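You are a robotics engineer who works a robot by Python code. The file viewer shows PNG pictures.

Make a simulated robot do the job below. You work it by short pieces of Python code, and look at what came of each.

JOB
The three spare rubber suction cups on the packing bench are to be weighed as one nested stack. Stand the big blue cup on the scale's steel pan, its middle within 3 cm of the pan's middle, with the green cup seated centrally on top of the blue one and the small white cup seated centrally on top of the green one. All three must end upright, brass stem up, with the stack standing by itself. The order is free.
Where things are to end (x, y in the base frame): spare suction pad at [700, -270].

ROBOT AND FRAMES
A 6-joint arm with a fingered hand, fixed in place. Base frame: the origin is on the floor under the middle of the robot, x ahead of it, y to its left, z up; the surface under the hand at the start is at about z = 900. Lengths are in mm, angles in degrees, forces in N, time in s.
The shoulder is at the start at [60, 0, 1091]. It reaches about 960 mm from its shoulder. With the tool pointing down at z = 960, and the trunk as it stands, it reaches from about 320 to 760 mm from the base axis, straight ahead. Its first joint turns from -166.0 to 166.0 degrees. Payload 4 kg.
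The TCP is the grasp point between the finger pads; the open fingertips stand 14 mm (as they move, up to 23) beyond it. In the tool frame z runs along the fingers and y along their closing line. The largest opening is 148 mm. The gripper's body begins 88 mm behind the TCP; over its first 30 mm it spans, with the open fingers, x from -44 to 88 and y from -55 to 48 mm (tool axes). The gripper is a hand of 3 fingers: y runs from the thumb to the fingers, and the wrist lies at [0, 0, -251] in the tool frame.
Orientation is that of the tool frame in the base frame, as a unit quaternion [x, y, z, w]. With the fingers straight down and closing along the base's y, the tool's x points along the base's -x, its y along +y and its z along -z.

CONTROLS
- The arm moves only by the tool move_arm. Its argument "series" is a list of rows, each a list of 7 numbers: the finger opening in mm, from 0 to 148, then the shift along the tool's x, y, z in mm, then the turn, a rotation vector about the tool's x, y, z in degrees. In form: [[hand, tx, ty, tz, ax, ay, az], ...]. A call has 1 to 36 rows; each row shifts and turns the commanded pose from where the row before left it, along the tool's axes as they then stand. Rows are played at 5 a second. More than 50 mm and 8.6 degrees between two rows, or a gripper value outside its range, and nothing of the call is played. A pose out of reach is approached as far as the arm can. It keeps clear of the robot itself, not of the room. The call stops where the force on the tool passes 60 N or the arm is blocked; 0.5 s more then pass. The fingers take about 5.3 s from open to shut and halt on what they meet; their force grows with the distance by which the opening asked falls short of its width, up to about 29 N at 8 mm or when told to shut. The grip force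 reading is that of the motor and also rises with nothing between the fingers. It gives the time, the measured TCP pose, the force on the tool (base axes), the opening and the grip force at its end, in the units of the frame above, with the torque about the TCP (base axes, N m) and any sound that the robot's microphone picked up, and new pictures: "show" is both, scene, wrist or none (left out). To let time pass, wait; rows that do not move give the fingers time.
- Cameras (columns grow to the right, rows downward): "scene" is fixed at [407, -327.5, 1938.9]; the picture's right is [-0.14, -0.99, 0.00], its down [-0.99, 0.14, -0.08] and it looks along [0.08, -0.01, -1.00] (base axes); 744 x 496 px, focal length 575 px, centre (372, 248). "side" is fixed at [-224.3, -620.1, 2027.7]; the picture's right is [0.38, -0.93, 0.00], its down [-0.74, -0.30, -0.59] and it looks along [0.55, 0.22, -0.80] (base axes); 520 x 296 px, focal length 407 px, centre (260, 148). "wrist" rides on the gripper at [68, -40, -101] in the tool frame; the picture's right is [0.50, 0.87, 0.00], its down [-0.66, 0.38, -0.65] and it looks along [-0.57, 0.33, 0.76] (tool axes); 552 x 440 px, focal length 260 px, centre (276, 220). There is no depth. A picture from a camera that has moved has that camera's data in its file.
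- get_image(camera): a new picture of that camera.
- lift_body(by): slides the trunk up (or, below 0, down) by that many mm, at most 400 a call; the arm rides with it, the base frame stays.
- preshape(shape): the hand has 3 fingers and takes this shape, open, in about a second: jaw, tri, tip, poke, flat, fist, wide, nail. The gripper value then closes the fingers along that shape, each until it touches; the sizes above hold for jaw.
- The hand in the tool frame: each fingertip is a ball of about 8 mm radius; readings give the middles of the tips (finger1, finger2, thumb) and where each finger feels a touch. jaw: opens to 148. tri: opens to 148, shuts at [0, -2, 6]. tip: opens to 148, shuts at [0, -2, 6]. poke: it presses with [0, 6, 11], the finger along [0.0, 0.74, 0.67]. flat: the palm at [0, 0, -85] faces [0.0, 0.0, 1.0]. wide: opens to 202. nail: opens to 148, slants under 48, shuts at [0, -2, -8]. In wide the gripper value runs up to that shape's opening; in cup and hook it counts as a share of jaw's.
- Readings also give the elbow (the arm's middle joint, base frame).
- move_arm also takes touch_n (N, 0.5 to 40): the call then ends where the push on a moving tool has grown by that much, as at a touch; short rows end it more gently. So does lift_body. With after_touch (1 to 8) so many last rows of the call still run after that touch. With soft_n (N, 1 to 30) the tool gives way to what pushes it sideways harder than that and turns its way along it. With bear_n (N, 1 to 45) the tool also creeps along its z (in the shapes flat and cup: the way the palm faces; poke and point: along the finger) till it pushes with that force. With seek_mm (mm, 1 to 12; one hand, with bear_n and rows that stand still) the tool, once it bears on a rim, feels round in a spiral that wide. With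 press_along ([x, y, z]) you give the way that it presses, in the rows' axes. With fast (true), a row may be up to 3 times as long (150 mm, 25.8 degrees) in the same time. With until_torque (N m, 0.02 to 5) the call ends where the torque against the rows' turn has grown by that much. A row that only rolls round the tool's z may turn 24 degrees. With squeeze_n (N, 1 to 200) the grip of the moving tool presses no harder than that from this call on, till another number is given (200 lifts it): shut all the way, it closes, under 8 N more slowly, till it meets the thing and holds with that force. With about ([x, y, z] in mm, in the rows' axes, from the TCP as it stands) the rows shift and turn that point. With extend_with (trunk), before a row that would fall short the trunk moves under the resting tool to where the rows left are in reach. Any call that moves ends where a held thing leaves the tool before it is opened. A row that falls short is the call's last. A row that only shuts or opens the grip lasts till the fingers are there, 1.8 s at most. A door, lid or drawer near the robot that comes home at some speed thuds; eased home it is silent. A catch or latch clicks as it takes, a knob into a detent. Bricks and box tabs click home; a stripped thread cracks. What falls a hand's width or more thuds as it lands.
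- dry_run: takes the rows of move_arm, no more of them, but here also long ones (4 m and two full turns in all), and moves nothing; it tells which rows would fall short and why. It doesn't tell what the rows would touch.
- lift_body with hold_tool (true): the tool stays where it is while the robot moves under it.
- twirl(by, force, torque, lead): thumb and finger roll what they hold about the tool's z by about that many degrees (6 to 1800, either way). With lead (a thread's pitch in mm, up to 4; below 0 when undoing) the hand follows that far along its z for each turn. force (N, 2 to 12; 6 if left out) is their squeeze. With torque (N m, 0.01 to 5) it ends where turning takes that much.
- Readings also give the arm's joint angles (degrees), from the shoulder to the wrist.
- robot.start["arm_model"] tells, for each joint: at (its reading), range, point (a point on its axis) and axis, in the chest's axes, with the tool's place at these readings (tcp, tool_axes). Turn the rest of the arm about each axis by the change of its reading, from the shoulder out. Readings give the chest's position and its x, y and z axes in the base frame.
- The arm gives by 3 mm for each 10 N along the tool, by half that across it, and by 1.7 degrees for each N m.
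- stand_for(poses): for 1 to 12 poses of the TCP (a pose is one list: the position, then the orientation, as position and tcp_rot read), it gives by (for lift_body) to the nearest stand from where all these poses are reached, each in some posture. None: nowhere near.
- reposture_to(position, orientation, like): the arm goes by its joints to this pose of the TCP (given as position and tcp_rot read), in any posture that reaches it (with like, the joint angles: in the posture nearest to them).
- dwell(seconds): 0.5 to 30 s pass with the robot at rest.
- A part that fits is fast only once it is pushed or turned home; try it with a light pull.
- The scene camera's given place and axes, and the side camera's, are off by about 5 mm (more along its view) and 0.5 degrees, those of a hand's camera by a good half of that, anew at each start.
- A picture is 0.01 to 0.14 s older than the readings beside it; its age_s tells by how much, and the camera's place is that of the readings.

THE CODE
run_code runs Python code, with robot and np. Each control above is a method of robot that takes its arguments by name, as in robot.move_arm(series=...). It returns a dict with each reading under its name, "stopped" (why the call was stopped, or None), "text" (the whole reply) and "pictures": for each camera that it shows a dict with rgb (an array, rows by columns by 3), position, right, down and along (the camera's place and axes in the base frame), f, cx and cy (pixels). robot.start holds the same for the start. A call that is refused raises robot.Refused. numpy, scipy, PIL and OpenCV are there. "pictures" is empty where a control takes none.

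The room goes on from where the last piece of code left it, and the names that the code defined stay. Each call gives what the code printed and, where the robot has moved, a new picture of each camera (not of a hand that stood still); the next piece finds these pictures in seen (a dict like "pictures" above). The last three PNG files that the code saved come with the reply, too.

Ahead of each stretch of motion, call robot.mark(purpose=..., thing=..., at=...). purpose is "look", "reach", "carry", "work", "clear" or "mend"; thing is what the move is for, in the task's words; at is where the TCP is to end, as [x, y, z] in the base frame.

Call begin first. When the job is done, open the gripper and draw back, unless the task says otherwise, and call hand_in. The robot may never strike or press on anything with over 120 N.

Request:
begin()

```text
The code runs in /workdir/runs/start0.
clock: 0.0
position: [391.5, -225.0, 1194.9]
tcp_rot: [0.0, 1.0, 0.0, 0.001]
ft_force: [-0.4, 0.3, 0.0]
torque: [-0.01, 0.01, 0.01]
gripper_width: 147.9
gripper_force: 0.1
shape: jaw
fingertips: [[70.8, 40.5, 6.2], [-71.0, 40.9, 5.9], [0.2, -82.2, 5.9]]
joint angles: [34.3, 7.5, 0.0, 94.7, -27.8, 93.0, -152.1]
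elbow: [134.3, -46.5, 1475.6]
trunk travel left (down, up): [-522.0, 68.0]
chest position: [0.9, 1.0, 1090.7]
chest axes: [[1.0, 0.0004, 0.0], [-0.0004, 1.0, 0.0], [0.0, 0.0, 1.0]]
at 0 s; pictures: scene, wrist, side
```

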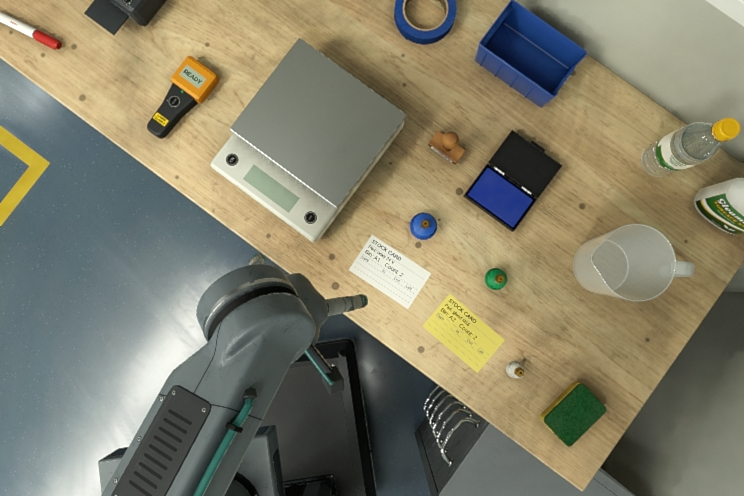

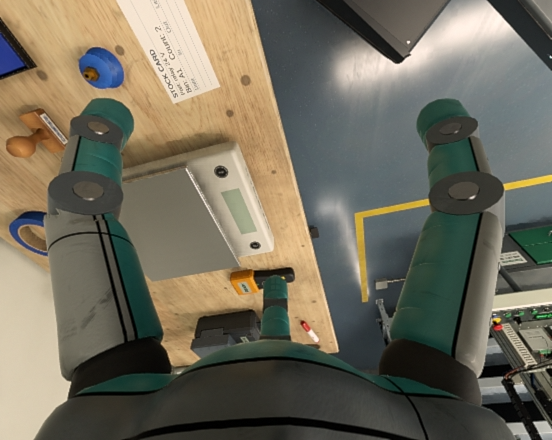

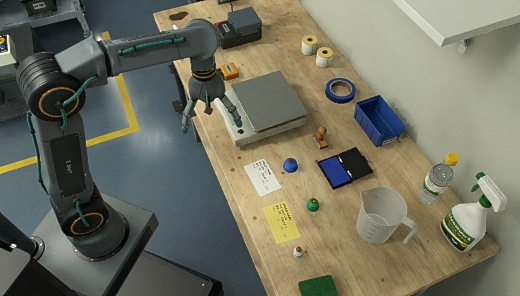

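```python
from PIL import Image
import json
S=robot.start
print(S.keys())
for k,v in S.items():
    if k not in('pictures','text'): print(k,v)
P=S['pictures']
for c,p in P.items():
    print(c,{k:v for k,v in p.items() if k!='rgb'})
def crop(p,box,s,name):
    im=Image.fromarray(np.asarray(p['rgb']).astype('uint8')).crop(box)
    im=im.resize((im.width*s,im.height*s),Image.BICUBIC); im.save(name)
crop(P['scene'],(390,195,550,395),6,'a.png')
crop(P['side'],(265,140,335,270),9,'b.png')
crop(P['wrist'],(60,30,140,110),10,'c.png')
```

```text
dict_keys(['stopped', 'text', 'clock', 'position', 'tcp_rot', 'ft_force', 'torque', 'gripper_width', 'gripper_force', 'shape', 'fingertips', 'joint angles', 'elbow', 'trunk travel left (down, up)', 'chest position', 'chest axes', 'pictures', 'arm_model'])
stopped None
clock 0.0
position [391.5, -225.0, 1194.9]
tcp_rot [0.0, 1.0, 0.0, 0.001]
ft_force [-0.4, 0.3, 0.0]
torque [-0.01, 0.01, 0.01]
gripper_width 147.9
gripper_force 0.1
shape jaw
fingertips [[70.8, 40.5, 6.2], [-71.0, 40.9, 5.9], [0.2, -82.2, 5.9]]
joint angles [34.3, 7.5, 0.0, 94.7, -27.8, 93.0, -152.1]
elbow [134.3, -46.5, 1475.6]
trunk travel left (down, up) [-522.0, 68.0]
chest position [0.9, 1.0, 1090.7]
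chest axes [[1.0, 0.0004, 0.0], [-0.0004, 1.0, 0.0], [0.0, 0.0, 1.0]]
arm_model {'at': [34.29, 7.46, 0.0, 94.68, -27.81, 93.04, -152.08], 'range': [[-164.0, 164.0], [-84.0, 118.0], [0.0, 0.0], [2.0, 147.0], [-164.0, 164.0], [-164.0, 164.0], [-172.0, 172.0]], 'point': [[60.0, 0.0, -165.5], [60.0, 0.0, 0.5], [72.6, -8.6, 117.2], [132.9, -49.7, 384.4], [220.0, -109.1, 400.2], [391.3, -225.9, 355.6], [391.3, -225.9, 285.6]], 'axis': [[0.0, 0.0, -1.0], [0.5633, 0.8262, 0.0], [0.0, 0.0, 0.0], [0.5633, 0.8262, 0.0], [0.8078, -0.5507, -0.2103], [0.7653, 0.4053, -0.5001], [0.0001, 0.0, -1.0]], 'slides': [False, False, False, False, False, False, False], 'tcp': [391.4, -225.9, 104.9], 'tool_axes': [[-1.0, 0.0002, -0.0001], [0.0002, 1.0, 0.0], [0.0001, 0.0, -1.0]]}
scene {'position': array([ 407. , -327.5, 1938.9]), 'right': array([-0.143 , -0.9897,  0.    ]), 'down': array([-0.9867,  0.1425, -0.0787]), 'along': array([ 0.0779, -0.0112, -0.9969]), 'f': 574.6, 'cx': 372.0, 'cy': 248.0, 'age_s': 0.105}
wrist {'position': array([ 322.4, -265.4, 1296.1]), 'right': array([-5.005e-01,  8.657e-01, -3.000e-04]), 'down': array([0.6548, 0.3788, 0.654 ]), 'along': array([ 0.5663,  0.3271, -0.7565]), 'f': 260.4, 'cx': 276.0, 'cy': 220.0, 'age_s': 0.106}
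side {'position': array([-224.3, -620.1, 2027.7]), 'right': array([ 0.3785, -0.9256,  0.    ]), 'down': array([-0.7445, -0.3044, -0.5941]), 'along': array([ 0.5499,  0.2249, -0.8044]), 'f': 406.6, 'cx': 260.0, 'cy': 148.0, 'age_s': 0.107}
at 0 s; pictures: a.png, b.png, c.png
```

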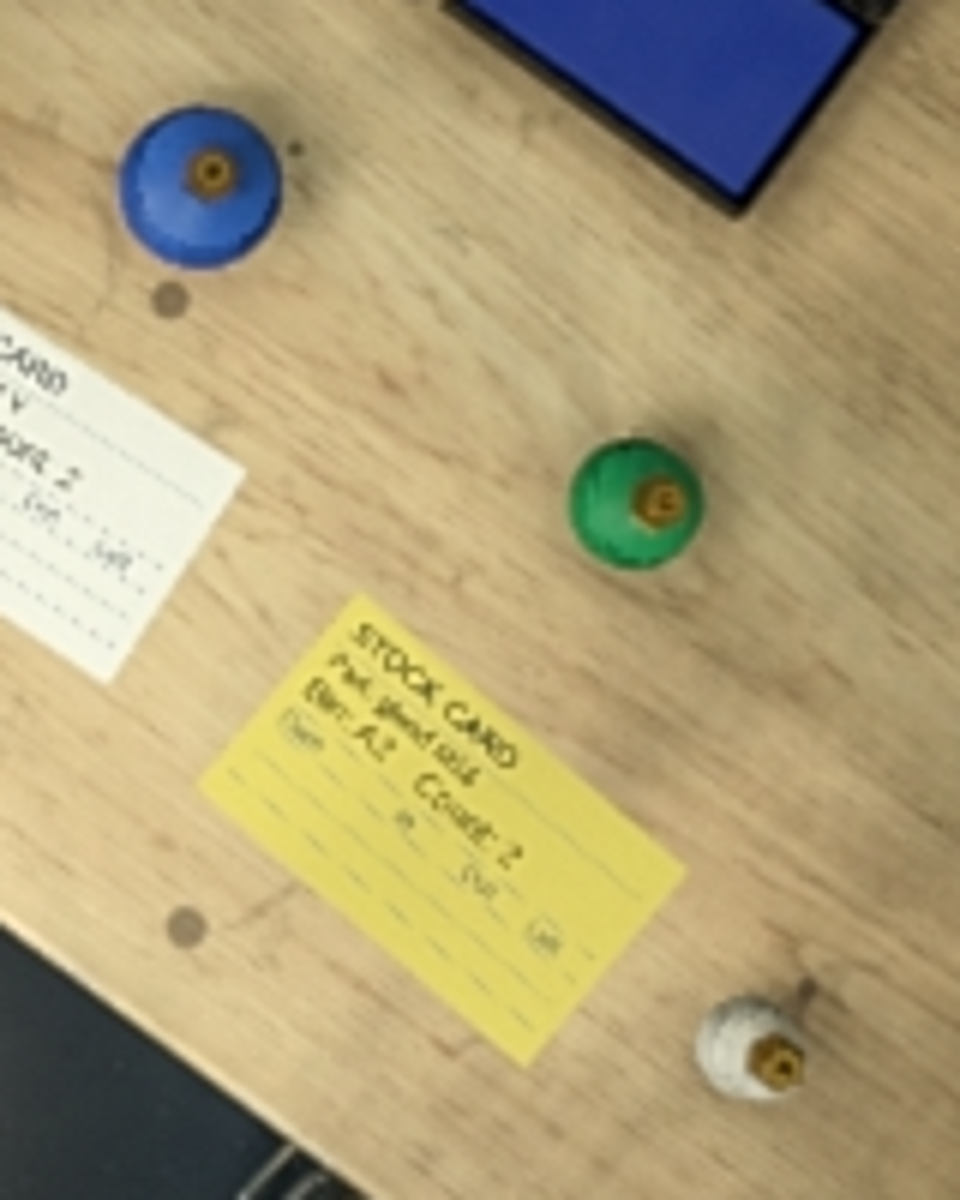

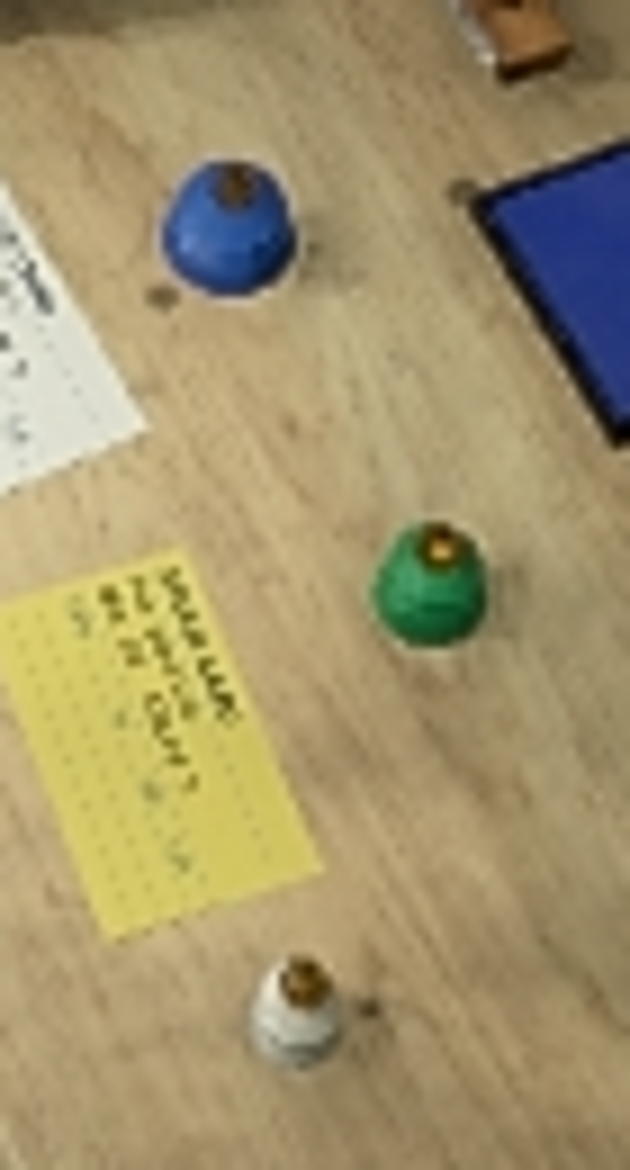

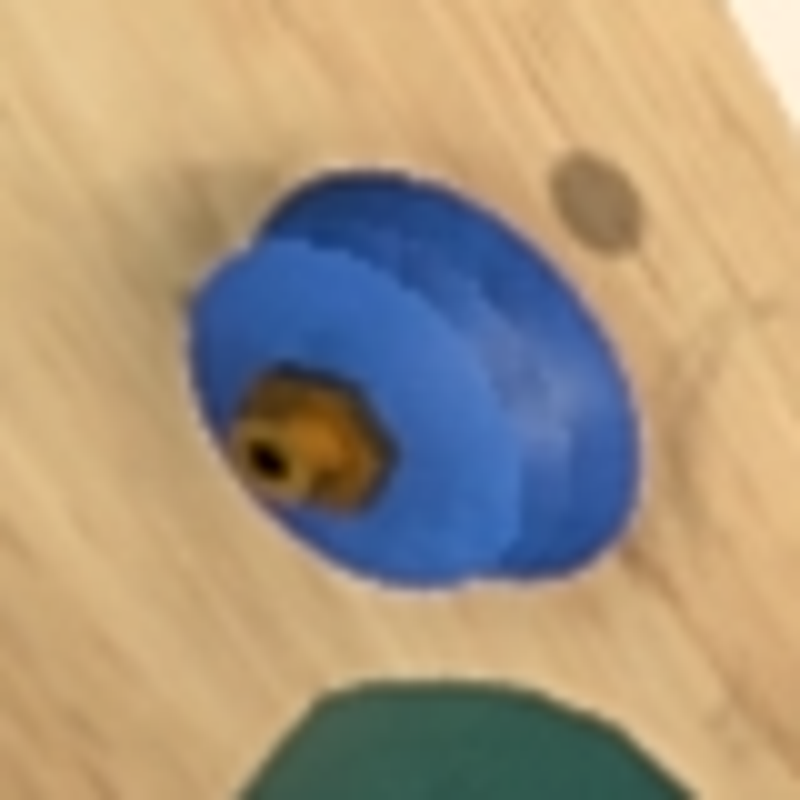

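```python
from scipy.spatial.transform import Rotation as Rot
def ray(p,u,v):
    d=p['along']+p['right']*(u-p['cx'])/p['f']+p['down']*(v-p['cy'])/p['f']
    return np.array(p['position'],float),d/np.linalg.norm(d)
def onz(p,u,v,z):
    o,d=ray(p,u,v); return o+d*(z-o[2])/d[2]
def proj(p,X):
    d=np.asarray(X,float)-p['position']
    z=d@p['along']
    return np.stack([p['cx']+p['f']*(d@p['right'])/z,p['cy']+p['f']*(d@p['down'])/z],-1)
def tri(obs):
    A=np.zeros((3,3));b=np.zeros(3)
    for p,u,v in obs:
        o,d=ray(p,u,v);M=np.eye(3)-np.outer(d,d);A+=M;b+=M@o
    X=np.linalg.solve(A,b)
    return X.round(1),[ (proj(p,X)-[u,v]).round(1) for p,u,v in obs]
sc,sd,wr=P['scene'],P['side'],P['wrist']
a=lambda x,y:(sc,390+x/6,195+y/6)
b=lambda x,y:(sd,265+x/9,140+y/9)
c=lambda x,y:(wr,60+x/10,30+y/10)
print('blue top',tri([a(212,171),b(236,180),c(267,459)]))
print('knot',tri([a(170,299),b(162,296),c(597,202)]))
print('green top',tri([a(662,501),b(441,543)]))
print('white top',tri([a(784,1068),b(305,975)]))
print('knot w',tri([a(806,990),b(369,1008)]))
print('card',tri([a(246,470),b(148,429)]),tri([a(687,870),b(325,870)]),tri([a(527,1067),b(110,941)]))
for n,(x,y,r) in dict(blue=(201,187,82),green=(637,504,67),white=(749,1049,53)).items():
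    X=onz(*a(x,y),900);print(n,X, 2*np.linalg.norm(onz(*a(x+r,y),900)-X))
crop(sc,(200,30,420,250),5,'a.png')
crop(sd,(205,60,325,155),9,'b.png')
crop(wr,(100,130,290,300),6,'c.png')
```

```text
blue top (array([ 511.6, -432.4,  936.6]), [array([-2.7,  2.1]), array([0.9, 1.3]), array([-2.6,  4.1])])
knot (array([ 478.4, -417.3,  897. ]), [array([-3.1,  2.5]), array([0.7, 1.4]), array([-3.8,  4.4])])
green top (array([ 398.6, -546.7,  944. ]), [array([-2.2,  1.5]), array([ 1.4, -0.2])])
white top (array([ 235.2, -554.5,  947.1]), [array([-2.2,  1.5]), array([ 1.6, -0.2])])
knot w (array([ 249.7, -574.3,  906.1]), [array([-2.1,  1.4]), array([ 1.5, -0.2])])
card (array([ 425.4, -433.5,  905. ]), [array([-2.1,  1.4]), array([ 1.4, -0.2])]) (array([ 289.5, -545.6,  905.2]), [array([-1.9,  1.3]), array([ 1.3, -0.2])]) (array([ 239.4, -489.3,  905.9]), [array([-2. ,  1.3]), array([ 1.4, -0.1])])
blue [ 514.21852367 -437.5864202   900.        ] 49.721484225255246
green [ 400.5306631  -553.07618529  900.        ] 40.33244430276366
white [ 235.97461863 -560.1730127   900.        ] 31.51316368663286
at 0 s; pictures: a.png, b.png, c.png
```

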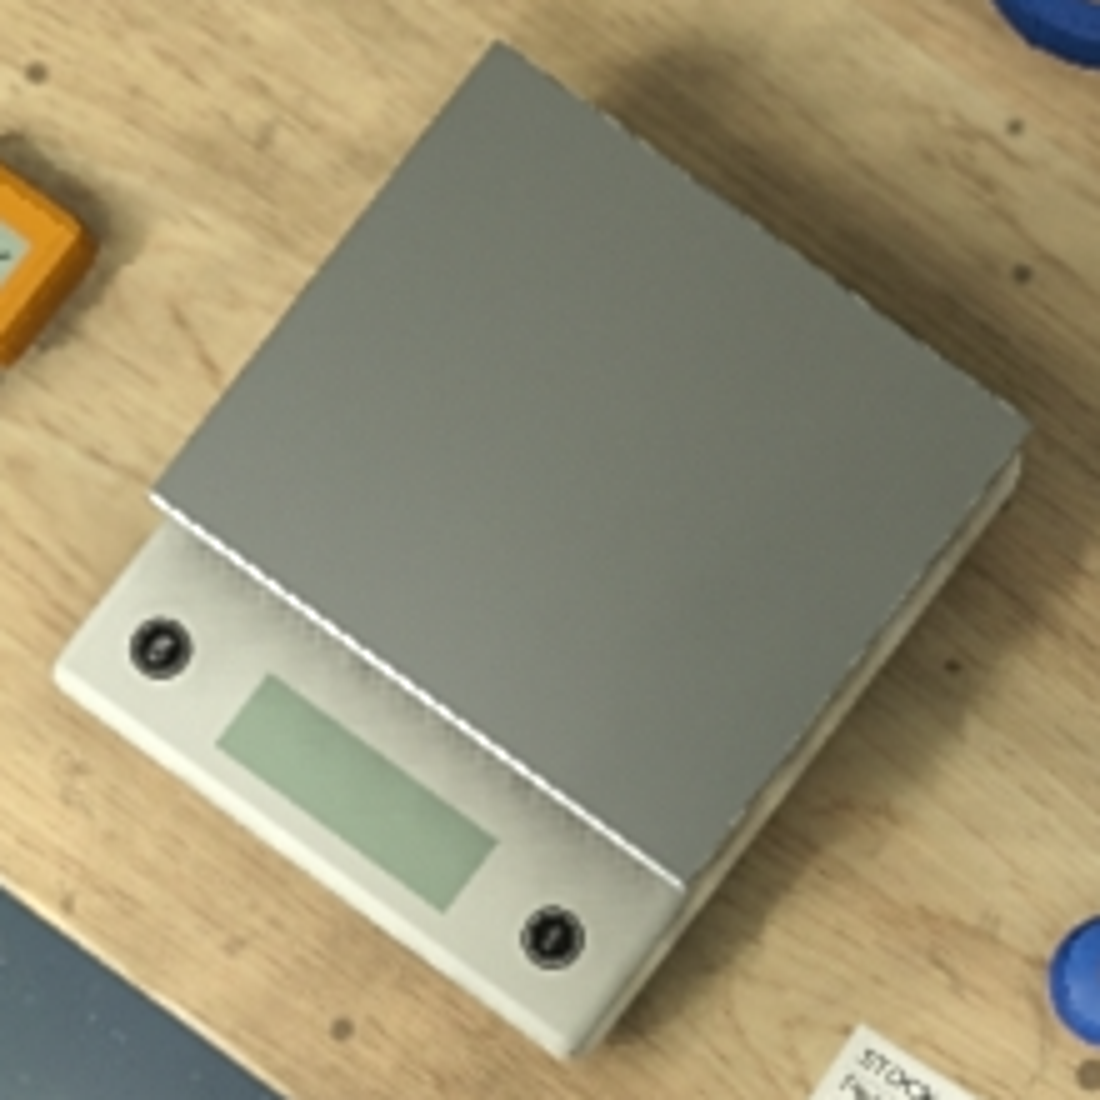

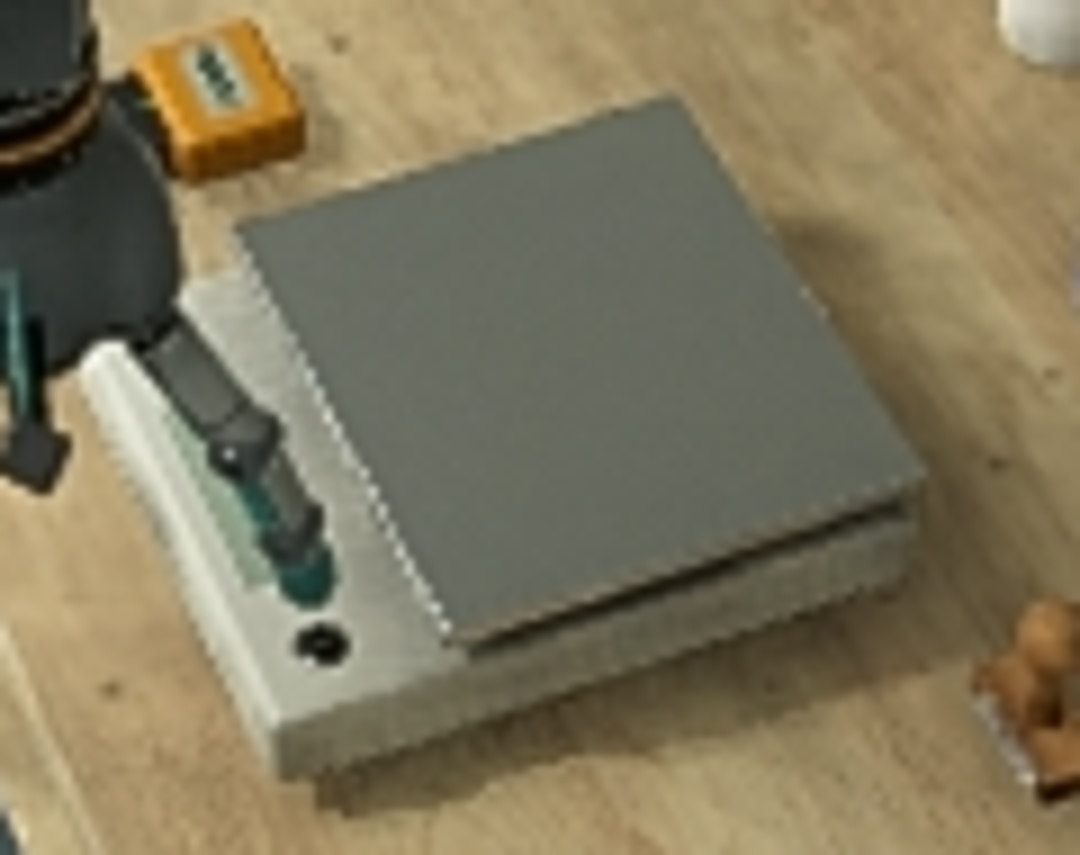

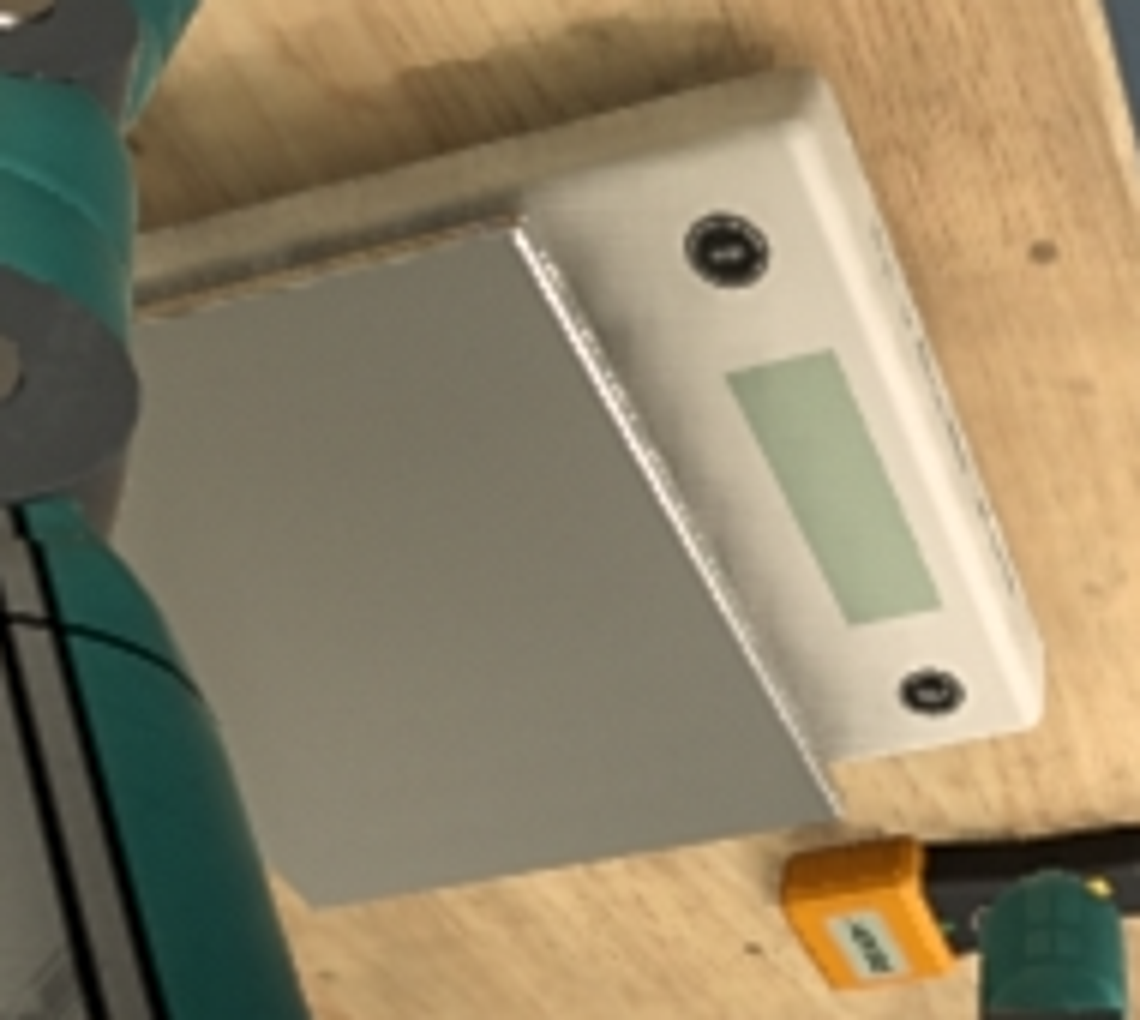

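```python
from scipy.optimize import least_squares
pics={'sc':sc,'sd':sd,'w0':wr}
A=lambda x,y:('sc',390+x/6,195+y/6)
B=lambda x,y:('sd',265+x/9,140+y/9)
C=lambda x,y:('w0',60+x/10,30+y/10)
A2=lambda x,y:('sc',200+x/5,30+y/5)
B2=lambda x,y:('sd',205+x/9,60+y/9)
C2=lambda x,y:('w0',100+x/6,130+y/6)
OBS={
'bluetop':[A(212,171),B(236,180),C(267,459)],
't_knot':[A(170,299),B(162,296),C(597,202)],
'greentop':[A(662,501),B(441,543)],
'whitetop':[A(784,1068),B(305,975)],
't_knotw':[A(806,990),B(369,1008)],
't_c1':[A(246,470),B(148,429)],
't_c2':[A(687,870),B(325,870)],
't_c3':[A(527,1067),B(110,941)],
't_c4':[A(361,592),B(184,548)],
'p_1':[A2(150,492),B2(234,228),C2(840,819)],
'p_2':[A2(498,38),B2(675,92),C2(313,910)],
'p_3':[A2(1034,424),B2(927,470)],
'p_4':[A2(685,885),B2(455,640),C2(514,230)],
'btn':[A2(552,937),B2(321,643),C2(727,251)],
'btn2':[A2(160,648),C2(931,692)],
'd1':[A2(268,673),C2(848,626)],'d2':[A2(499,842),C2(724,373)],'d3':[A2(445,913),C2(834,348)],'d4':[A2(215,743),C2(942,609)],
't_k2':[A2(342,1028),B2(110,688),C2(1042,251)],
't_k3':[A2(36,72),B2(338,42),C2(753,948)],
't_k4':[A2(1021,273),B2(997,463)],
}
def corr(p,x):
    M=np.stack([p['right'],p['down'],p['along']],1)
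    M2=M@Rot.from_rotvec(np.radians(x[3:6])).as_matrix()
    q=dict(p);q['position']=np.asarray(p['position'],float)+M@x[:3];q['right'],q['down'],q['along']=M2.T
    return q
def bundle():
    names=list(OBS)
    X0=np.array([tri([(pics[k],u,v) for k,u,v in OBS[n]])[0] for n in names])
    def cams(x): return {k:corr(p,x[0:6] if k.startswith('sc') else x[6:12] if k.startswith('sd') else x[12:18]) for k,p in pics.items()}
    def res(x):
        cs=cams(x);r=[]
        r+=list(x[:18]/np.array([4,4,7,.4,.4,.4]*2+[2,2,3.5,.25,.25,.25]))
        r.append((x[18]-900)/5)
        for i,n in enumerate(names):
            X=x[20+3*i:23+3*i]
            for k,u,v in OBS[n]: r+=list((proj(cs[k],X)-[u,v])/(0.4 if k[0]=='s' else 0.6))
            if n.startswith('t_'): r.append((X[2]-x[18])/.3)
            if n.startswith('p_'): r.append((X[2]-x[19])/.3)
        return np.array(r)
    s=least_squares(res,np.r_[np.zeros(18),900,960,X0.ravel()],loss='soft_l1')
    x=s.x;cov=np.linalg.inv(s.jac.T@s.jac);sg=np.sqrt(np.diag(cov))
    print('cost',s.cost,'cams',x[:18].round(2).reshape(3,6),'z',x[18:20].round(1),sg[18:20].round(1))
    cs=cams(x);pts={}
    for i,n in enumerate(names):
        X=x[20+3*i:23+3*i];pts[n]=X
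        print(n,X.round(1),sg[20+3*i:23+3*i].round(1),[float(np.linalg.norm(proj(cs[k],X)-[u,v]).round(1)) for k,u,v in OBS[n]])
    return x,cs,pts
np.set_printoptions(suppress=True,linewidth=160)
bx,cs,pts=bundle()
print(np.mean([pts['p_%d'%i] for i in (1,2,3,4)],0))
```

```text
cost 9.38743860516874 cams [[-0.97  1.82  7.38 -0.38 -0.22  0.18]
 [-0.23  0.41 -1.   -0.37  0.02  0.19]
 [-0.51  1.   -2.25 -0.1   0.06 -0.14]] z [894.  965.1] [5.3 5. ]
bluetop [ 506.4 -431.1  936.9] [3.9 2.9 5.3] [0.2, 0.6, 0.4]
t_knot [ 474.  -416.6  894. ] [3.9 2.9 5.3] [0.2, 0.0, 0.4]
greentop [ 393.  -545.4  932.4] [3.6 3.1 5.5] [0.0, 0.0]
whitetop [ 228.8 -552.8  936. ] [3.3 3.2 5.5] [0.1, 0.1]
t_knotw [ 243.1 -572.7  894. ] [3.5 3.3 5.3] [0.0, 0.1]
t_c1 [ 419.8 -431.6  894. ] [3.7 2.9 5.3] [0.1, 0.1]
t_c2 [ 283.  -543.6  894. ] [3.5 3.2 5.3] [0.1, 0.2]
t_c3 [ 232.8 -487.1  894. ] [3.4 3.1 5.3] [0.1, 0.1]
t_c4 [ 378.8 -460.1  894. ] [3.6 3.  5.3] [0.1, 0.1]
p_1 [ 714.5 -122.   965.1] [5.2 3.6 5. ] [0.1, 0.3, 0.3]
p_2 [ 855.6 -261.8  965.1] [6.3 3.3 5. ] [0.0, 0.2, 0.2]
p_3 [ 693.6 -424.9  965.1] [5. 3. 5.] [0.1, 0.6]
p_4 [ 553.  -284.2  965.1] [4.1 2.8 5. ] [0.2, 1.0, 0.4]
btn [ 545.  -235.2  945. ] [4.1 2.9 5.3] [0.0, 0.1, 0.2]
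btn2 [ 665.7 -113.9  944. ] [5.  3.6 5.5] [0.1, 0.2]
d1 [ 651.2 -150.3  944.9] [4.9 3.4 5.5] [0.1, 0.3]
d2 [ 580.5 -221.6  945.4] [4.4 3.  5.5] [0.0, 0.0]
d3 [ 558.9 -199.3  943.9] [4.3 3.1 5.6] [0.2, 0.4]
d4 [ 629.3 -128.8  945.5] [4.7 3.5 5.5] [0.0, 0.1]
t_k2 [ 530.3 -150.3  894. ] [4.2 3.4 5.3] [0.1, 0.3, 0.2]
t_k3 [901.1 -85.3 894. ] [6.9 4.2 5.3] [0.0, 0.1, 0.3]
t_k4 [ 771.6 -436.1  894. ] [5.8 3.3 5.3] [0.0, 0.1]
[ 704.15372944 -273.22887101  965.11857182]
at 0 s; pictures: none, as the robot has not moved
```

```python
q0=[0,1,0,0]
for xy in [(700,-270),(692,-267),(686,-265),(682,-263)]:
    for z in (1010,1060,1090,1110):
        r=robot.stand_for(poses=[[xy[0],xy[1],z]+q0])
        print(xy,z,r.get('by'),r['text'][:150].replace('\n',' | '))
r=robot.stand_for(poses=[[686,-265,1090]+q0,[506,-431,935]+q0,[393,-545,935]+q0,[229,-553,935]+q0]);print(r['text'])
print(robot.dry_run(series=[[60,-115,-206,190,0,0,0]])['text'])
```

```text
(700, -270) 1010 None by: None
(700, -270) 1060 None by: None
(700, -270) 1090 None by: None
(700, -270) 1110 None by: None
(692, -267) 1010 None by: None
(692, -267) 1060 None by: None
(692, -267) 1090 None by: None
(692, -267) 1110 None by: None
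(686, -265) 1010 None by: None
(686, -265) 1060 None by: None
(686, -265) 1090 None by: None
(686, -265) 1110 None by: None
(682, -263) 1010 None by: None
(682, -263) 1060 None by: None
(682, -263) 1090 None by: None
(682, -263) 1110 None by: None
by: None
every row is in reach
fingertips at the last pose, as now bent (base frame): [[435.0, -391.0, 999.0], [577.0, -391.0, 999.0], [506.0, -514.0, 999.0]]
at 0 s; pictures: scene, wrist, side
```

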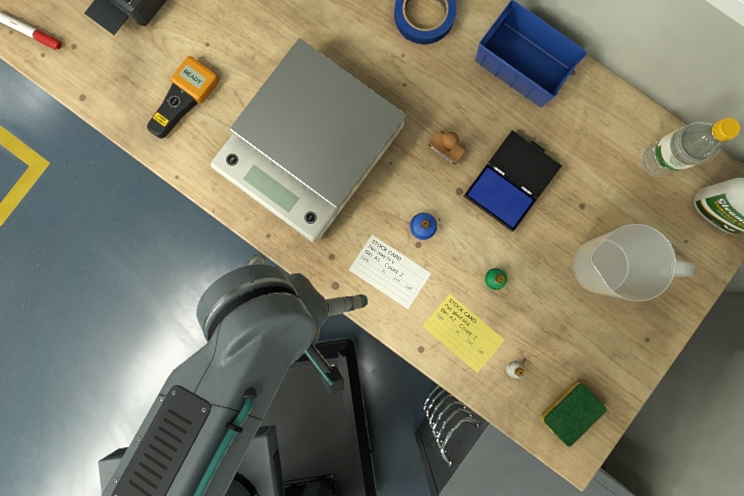

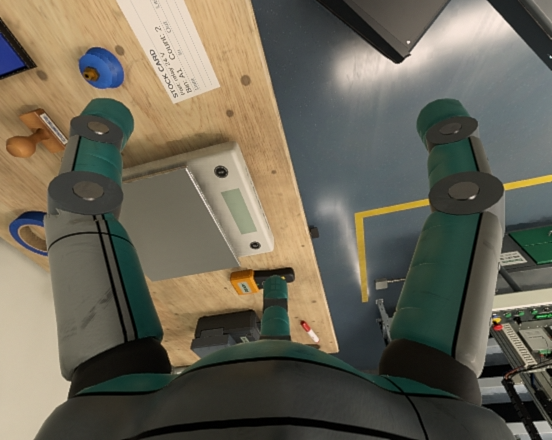

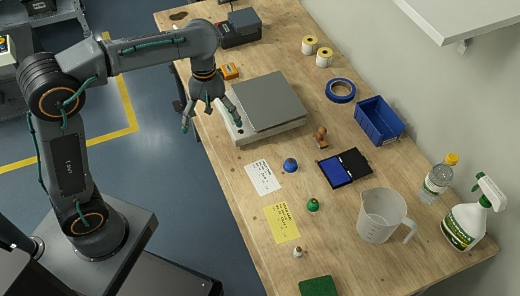

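```python
p0=np.array(S['position']);R0=Rot.from_quat(S['tcp_rot'])
def onerow(p,R,p1,R1,g): return [g]+list(R.inv().apply(np.array(p1)-p))+list(np.degrees((R.inv()*R1).as_rotvec()))
RD=Rot.from_quat(q0)
er=np.array([640,-270,0.]);er/=np.linalg.norm(er);et=np.cross([0,0,1],er)
def lean(a): return Rot.from_rotvec(-et*np.radians(a))
print((lean(10)*RD).apply([0,0,1]))
for X,l in [((700,-270,1010),0),((686,-265,1010),0),((686,-265,1060),0),((686,-265,1090),0),((700,-270,1090),8),((700,-270,1090),15)]:
    print(X,l,robot.dry_run(series=[onerow(p0,R0,X,lean(l)*RD,60)])['text']);print()
for l in (3,5,8,10,12,15,20):
    print(l,[robot.stand_for(poses=[list(X)+list((lean(l)*RD).as_quat())]).get('by') for X in [(686,-265,1010),(686,-265,1090),(700,-270,1090)]])
```

```text
[ 0.15999321 -0.06749713 -0.98480775]
(700, -270, 1010) 0 would fall short: row 1 (row 1: the arm is stretched; short by 9.0 mm and 0.0 degrees; the last pose is in reach with the trunk moved by 50.0 mm; with extend_with the robot looks for a place from which the rows are in reach)
fingertips at the last pose, as now bent (base frame): [[628.0, -230.0, 1004.0], [770.0, -230.0, 1004.0], [699.0, -353.0, 1004.0]]

(686, -265, 1010) 0 every row is in reach
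fingertips at the last pose, as now bent (base frame): [[614.0, -225.0, 1004.0], [756.0, -225.0, 1004.0], [685.0, -348.0, 1004.0]]

(686, -265, 1060) 0 would fall short: row 1 (row 1: the arm is stretched; short by 6.0 mm and 0.0 degrees; the last pose is in reach with the trunk moved by 50.0 mm; with extend_with the robot looks for a place from which the rows are in reach)
fingertips at the last pose, as now bent (base frame): [[615.0, -225.0, 1054.0], [757.0, -225.0, 1054.0], [686.0, -348.0, 1054.0]]

(686, -265, 1090) 0 would fall short: row 1 (row 1: the arm is stretched; short by 19.0 mm and 0.0 degrees; the last pose is in reach with the trunk moved by 50.0 mm; with extend_with the robot looks for a place from which the rows are in reach)
fingertips at the last pose, as now bent (base frame): [[615.0, -225.0, 1084.0], [757.0, -225.0, 1084.0], [686.0, -348.0, 1084.0]]

(700, -270, 1090) 8 every row is in reach
fingertips at the last pose, as now bent (base frame): [[630.0, -231.0, 1073.0], [771.0, -230.0, 1091.0], [700.0, -353.0, 1088.0]]

(700, -270, 1090) 15 every row is in reach
fingertips at the last pose, as now bent (base frame): [[633.0, -232.0, 1063.0], [771.0, -230.0, 1097.0], [700.0, -353.0, 1092.0]]

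3 [None, None, None]
5 [None, None, None]
8 [0.0, None, None]
10 [0.0, None, None]
12 [0.0, None, None]
15 [0.0, 0.0, None]
20 [0.0, 0.0, 0.0]
at 0 s; pictures: scene, wrist, side
```

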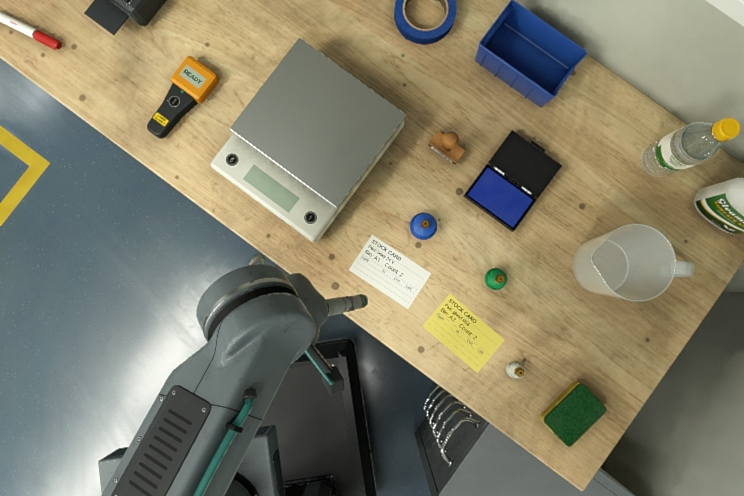

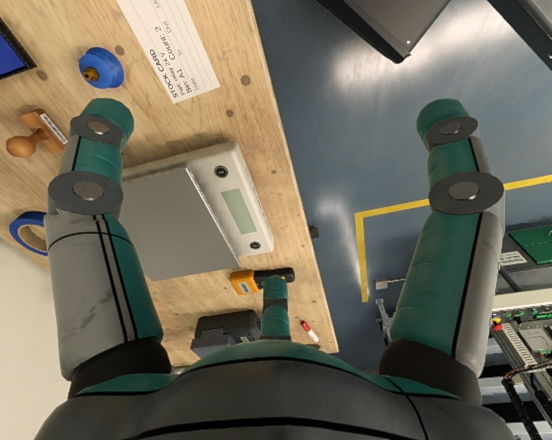

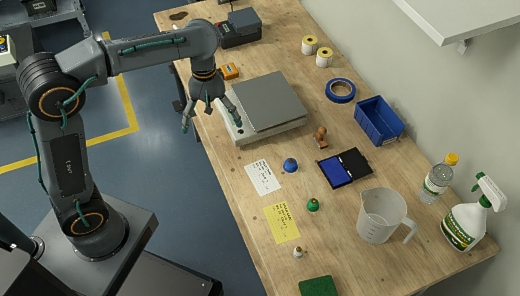

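```python
AM=S['arm_model']
def fk(q):
    R=Rot.identity();t=np.zeros(3)
    for i in range(7):
        ax=np.array(AM['axis'][i]);pt=np.array(AM['point'][i])
        if not ax.any():continue
        Ri=Rot.from_rotvec(ax/np.linalg.norm(ax)*np.radians(q[i]-AM['at'][i]))
        t=t+R.apply(pt-Ri.apply(pt));R=R*Ri
    return R.apply(AM['tcp'])+t,R*Rot.from_matrix(np.array(AM['tool_axes']).T)
def ik(X,R,zc,qi=None):
    def f(q):
        p,r=fk(q);return np.r_[p+[0.9,1,zc]-X,np.degrees((r*R.inv()).as_rotvec())*4,q[2]]
    s=least_squares(f,AM['at'] if qi is None else qi);return s.x.round(1),round(s.cost,2)
def yaw(a): return Rot.from_euler('z',a,degrees=True)*RD
for y in (-30,-45,-60):
    print(y)
    for X in [(506,-431,940),(393,-545,940),(229,-553,940),(229,-553,1050),(686,-265,1010),(686,-265,1060),(686,-265,1090)]:
        print(X,*ik(np.array(X),yaw(y),1156))
```

```text
-30
(506, -431, 940) [  44.1   56.     0.    70.1  -17.1   63.  -121.2] 0.0
(393, -545, 940) [  58.7   59.     0.    63.4  -18.5   67.6 -137.2] 0.0
(229, -553, 940) [  73.1   50.4   -0.    82.9  -14.4   54.5 -147.6] 0.0
(229, -553, 1050) [  73.1   41.9   -0.    78.   -19.5   70.7 -152.7] 0.0
(686, -265, 1010) [  23.1   63.4    0.    40.4  -26.9   90.9 -110. ] 0.0
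(686, -265, 1060) [  23.1   62.5   -0.    33.1  -31.6  101.7 -114.6] 0.0
(686, -265, 1090) [  23.1   63.8    0.    24.9  -36.2  111.3 -119.3] 0.0
-45
(506, -431, 940) [  44.1   56.     0.    70.1  -17.1   63.  -106.2] 0.0
(393, -545, 940) [  58.7   59.    -0.    63.4  -18.5   67.6 -122.2] 0.0
(229, -553, 940) [  73.1   50.4   -0.    82.9  -14.4   54.5 -132.5] 0.0
(229, -553, 1050) [  73.1   41.9    0.    78.   -19.5   70.7 -137.7] 0.0
(686, -265, 1010) [ 23.1  63.4   0.   40.4 -26.9  90.9 -95. ] 0.0
(686, -265, 1060) [ 23.1  62.5   0.   33.1 -31.6 101.7 -99.6] 0.0
(686, -265, 1090) [  23.1   63.8   -0.    24.9  -36.2  111.4 -104.3] 0.0
-60
(506, -431, 940) [ 44.1  56.    0.   70.1 -17.1  63.  -91.2] 0.0
(393, -545, 940) [  58.7   59.     0.    63.4  -18.5   67.6 -107.2] 0.0
(229, -553, 940) [  73.1   50.4    0.    82.9  -14.4   54.4 -117.5] 0.0
(229, -553, 1050) [  73.1   41.9   -0.    78.   -19.5   70.7 -122.6] 0.0
(686, -265, 1010) [ 23.   63.4   0.   40.4 -27.   90.9 -80. ] 0.0
(686, -265, 1060) [ 23.   62.5  -0.   33.1 -31.6 101.7 -84.6] 0.0
(686, -265, 1090) [ 23.   63.8  -0.   24.9 -36.2 111.4 -89.3] 0.0
at 0 s; pictures: none, as the robot has not moved
```

```python
RG=yaw(-30)
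cur={'p':p0.copy(),'R':R0,'g':148.}
def rows_through(wps,R1=None,g1=None,vmax=40,n=None,gspan=(0,1),blend=0):
    """eased rows along a polyline (corners rounded) from the commanded pose"""
    pts_=[cur['p']]+[np.array(w,float) for w in wps]
    dense=[pts_[0]]
    for i in range(1,len(pts_)-1):
        a_,b_,c_=pts_[i-1],pts_[i],pts_[i+1]
        bl=blend[i-1] if hasattr(blend,'__len__') else (blend,blend)
        s_=b_+(a_-b_)/np.linalg.norm(a_-b_)*bl[0];e_=b_+(c_-b_)/np.linalg.norm(c_-b_)*bl[1]
        for t in np.linspace(0,1,20): dense.append((1-t)**2*s_+2*t*(1-t)*b_+t*t*e_)
    dense.append(pts_[-1]);dense=np.array(dense)
    L=np.r_[0,np.cumsum(np.linalg.norm(np.diff(dense,axis=0),axis=1))]
    R1=R1 or cur['R'];rv=(cur['R'].inv()*R1).as_rotvec()
    if n is None: n=int(max(2,np.ceil(L[-1]*1.5/vmax),np.ceil(np.degrees(np.linalg.norm(rv))*1.5/7)))
    g1=cur['g'] if g1 is None else g1
    rows=[];p,R=cur['p'],cur['R']
    for k in range(1,n+1):
        t=k/n;s=3*t*t-2*t**3
        pn=np.array([np.interp(s*L[-1],L,dense[:,j]) for j in range(3)]);Rn=cur['R']*Rot.from_rotvec(rv*s)
        g=cur['g']+(g1-cur['g'])*np.clip((t-gspan[0])/max(1e-6,gspan[1]-gspan[0]),0,1)
        rows.append([float(x) for x in onerow(p,R,pn,Rn,g)]);p,R=pn,Rn
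    return rows,dict(p=p,R=R,g=g1)
def go(wps,R1=None,g1=None,vmax=40,n=None,gspan=(0,1),blend=0,**kw):
    global last
    rows,end=rows_through(wps,R1,g1,vmax,n,gspan,blend)
    last=robot.move_arm(series=rows,**kw)
    cur.update(end)
    if last['stopped']: cur['p']=np.array(last['position']);cur['R']=Rot.from_quat(last['tcp_rot'])
    print(last['text']);print('cmd',cur['p'].round(1),'rot err',np.degrees((Rot.from_quat(last['tcp_rot'])*RG.inv()).as_rotvec()).round(2))
    return last
robot.mark(purpose='reach',thing='big blue cup',at=[506,-431,990])
r=robot.lift_body(by=65,hold_tool=True);print(r['text'])
cur['p']=np.array(r['position']);cur['R']=Rot.from_quat(r['tcp_rot'])
go([(506,-431,1040),(506,-431,990)],RG,50,n=16,gspan=(0,0.6),blend=[(100,40)])
```

```text
clock: 1.5
position: [391.1, -226.2, 1194.9]
tcp_rot: [0.0, 1.0, 0.0, 0.001]
ft_force: [-0.4, 0.0, 0.4]
torque: [0.01, -0.02, -0.02]
gripper_width: 147.9
gripper_force: 0.1
shape: jaw
fingertips: [[70.8, 40.5, 6.2], [-71.0, 40.9, 5.9], [0.2, -82.2, 5.9]]
joint angles: [34.3, 9.3, 0.0, 104.3, -22.2, 78.4, -146.5]
elbow: [141.1, -56.6, 1537.5]
trunk travel left (down, up): [-587.0, 3.0]
chest position: [1.1, -0.1, 1153.5]
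chest axes: [[1.0, 0.0, -0.0001], [0.0, 1.0, 0.0], [0.0001, 0.0, 1.0]]
clock: 5.8
position: [505.4, -432.1, 989.5]
tcp_rot: [0.258, 0.966, 0.002, -0.005]
ft_force: [-0.5, -0.3, -0.5]
torque: [0.01, -0.01, 0.01]
gripper_width: 48.5
gripper_force: 0.0
shape: jaw
fingertips: [[29.1, 14.9, 6.3], [-27.7, 16.3, 6.2], [-0.4, -32.8, 5.9]]
joint angles: [44.0, 52.1, 0.0, 67.9, -19.7, 71.1, -123.7]
elbow: [299.5, -234.0, 1367.3]
joints allow a turn about the tool's z of: [290.0, -50.0]
trunk travel left (down, up): [-587.0, 3.0]
chest position: [1.1, -0.2, 1154.1]
chest axes: [[1.0, 0.0, -0.0005], [0.0, 1.0, 0.0006], [0.0005, -0.0006, 1.0]]
cmd [ 506. -431.  990.] rot err [0.37 0.49 0.09]
at 6 s; pictures: scene, wrist, side
```

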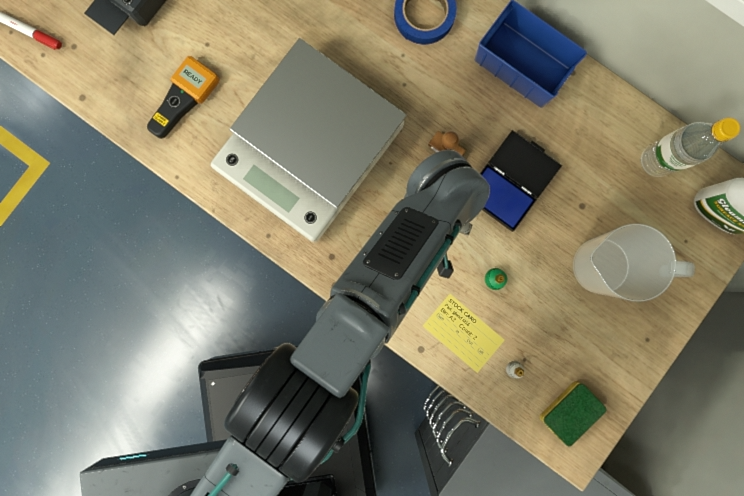

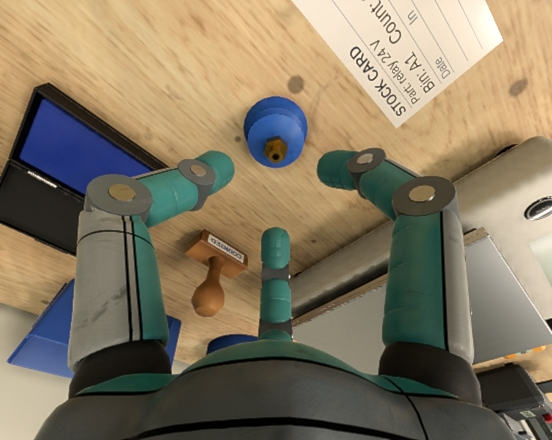

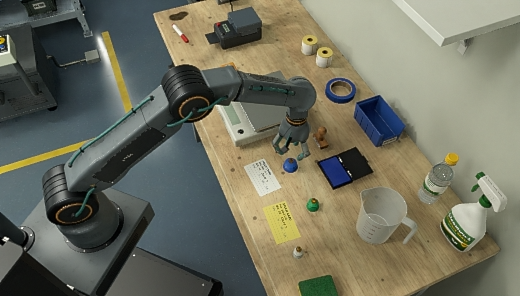

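```python
w1=seen['wrist'];pics['w1']=w1
print({k:v for k,v in w1.items() if k!='rgb'})
crop(w1,(230,70,330,180),10,'a.png')
crop(w1,(370,20,552,260),5,'b.png')
```

```text
{'position': array([ 428.2, -431.5, 1093.5]), 'right': array([0.0012, 1.    , 0.0056]), 'down': array([ 0.7607, -0.0046,  0.6491]), 'along': array([ 0.6491,  0.0036, -0.7607]), 'f': 260.4, 'cx': 276.0, 'cy': 220.0, 'age_s': 0.105}
at 6 s; pictures: a.png, b.png
```

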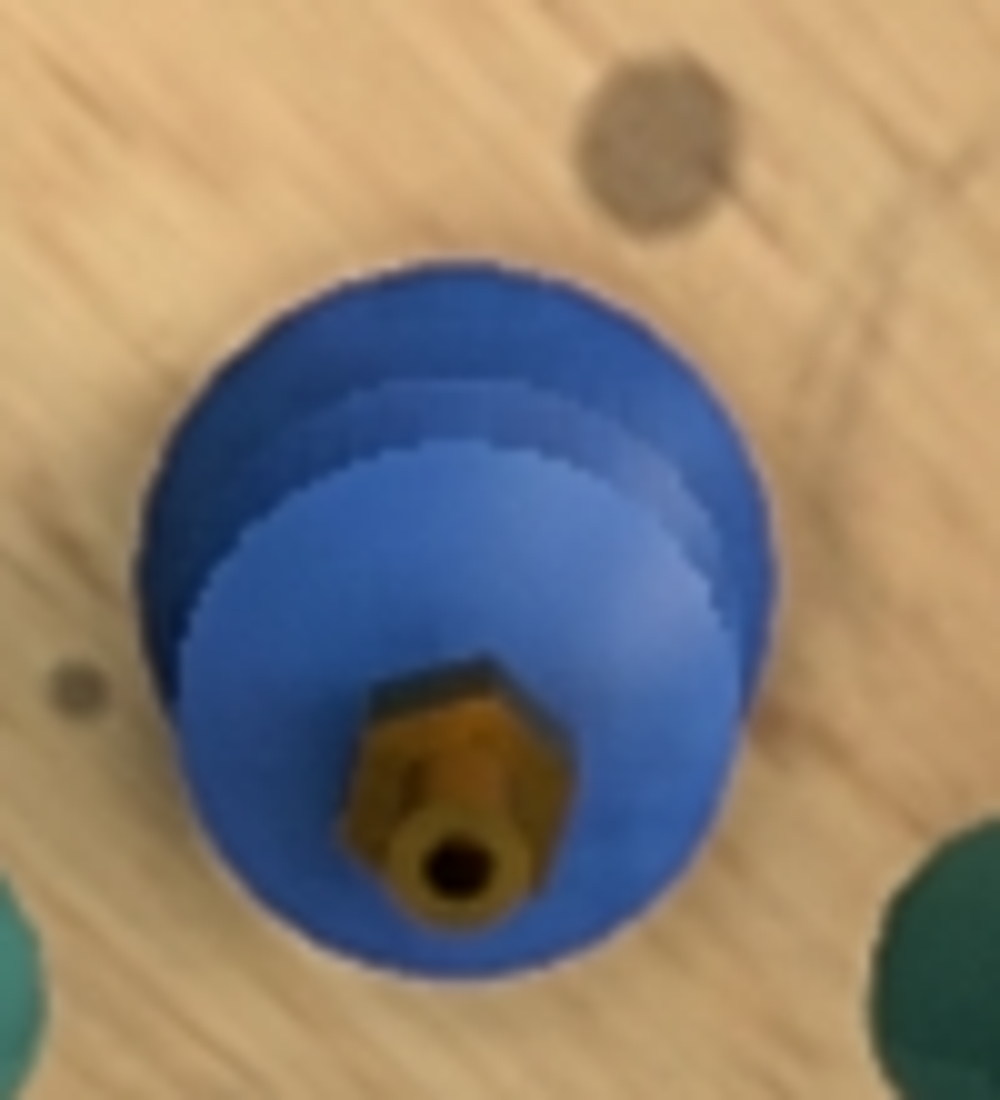

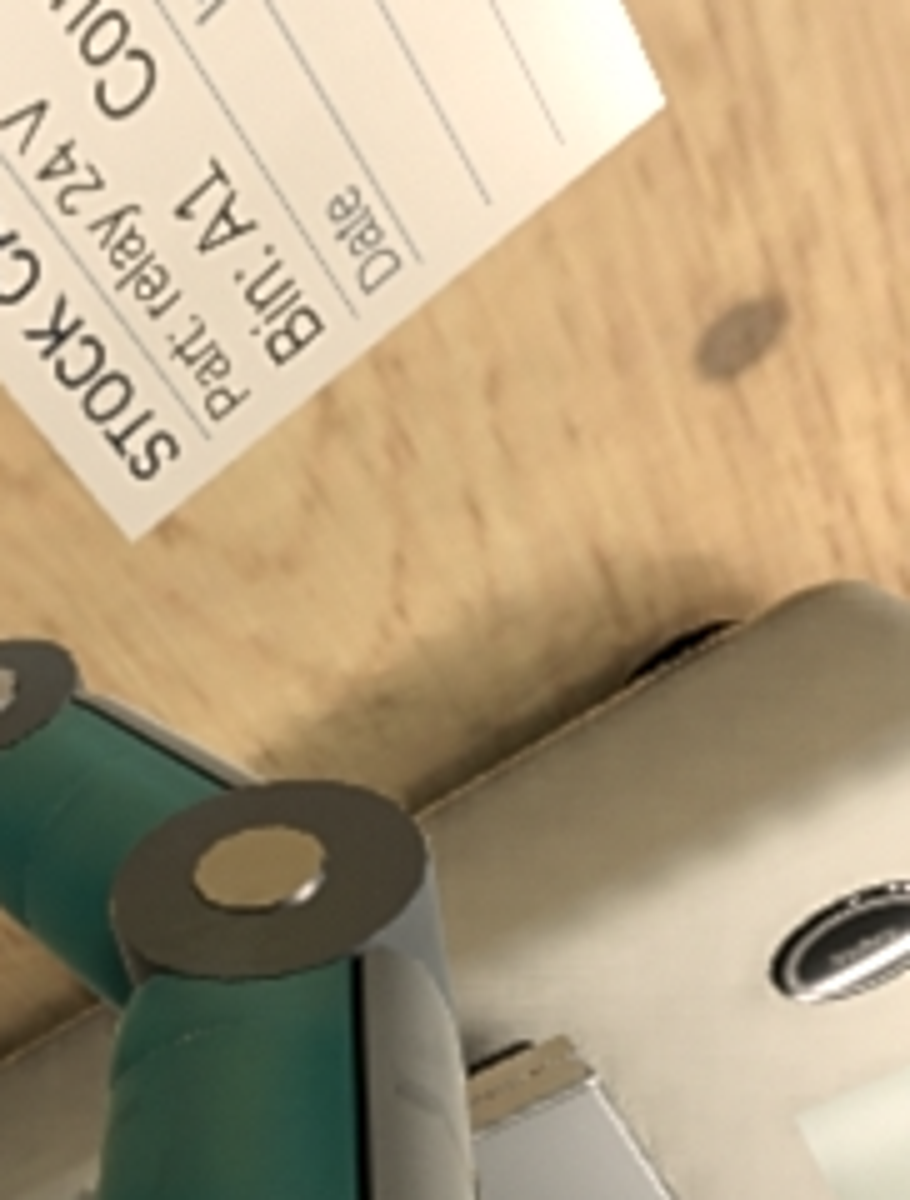

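```python
crop(sc,(320,220,440,320),8,'a.png')
crop(wr,(150,50,270,130),8,'b.png')
```

```text
at 6 s; pictures: a.png, b.png
```

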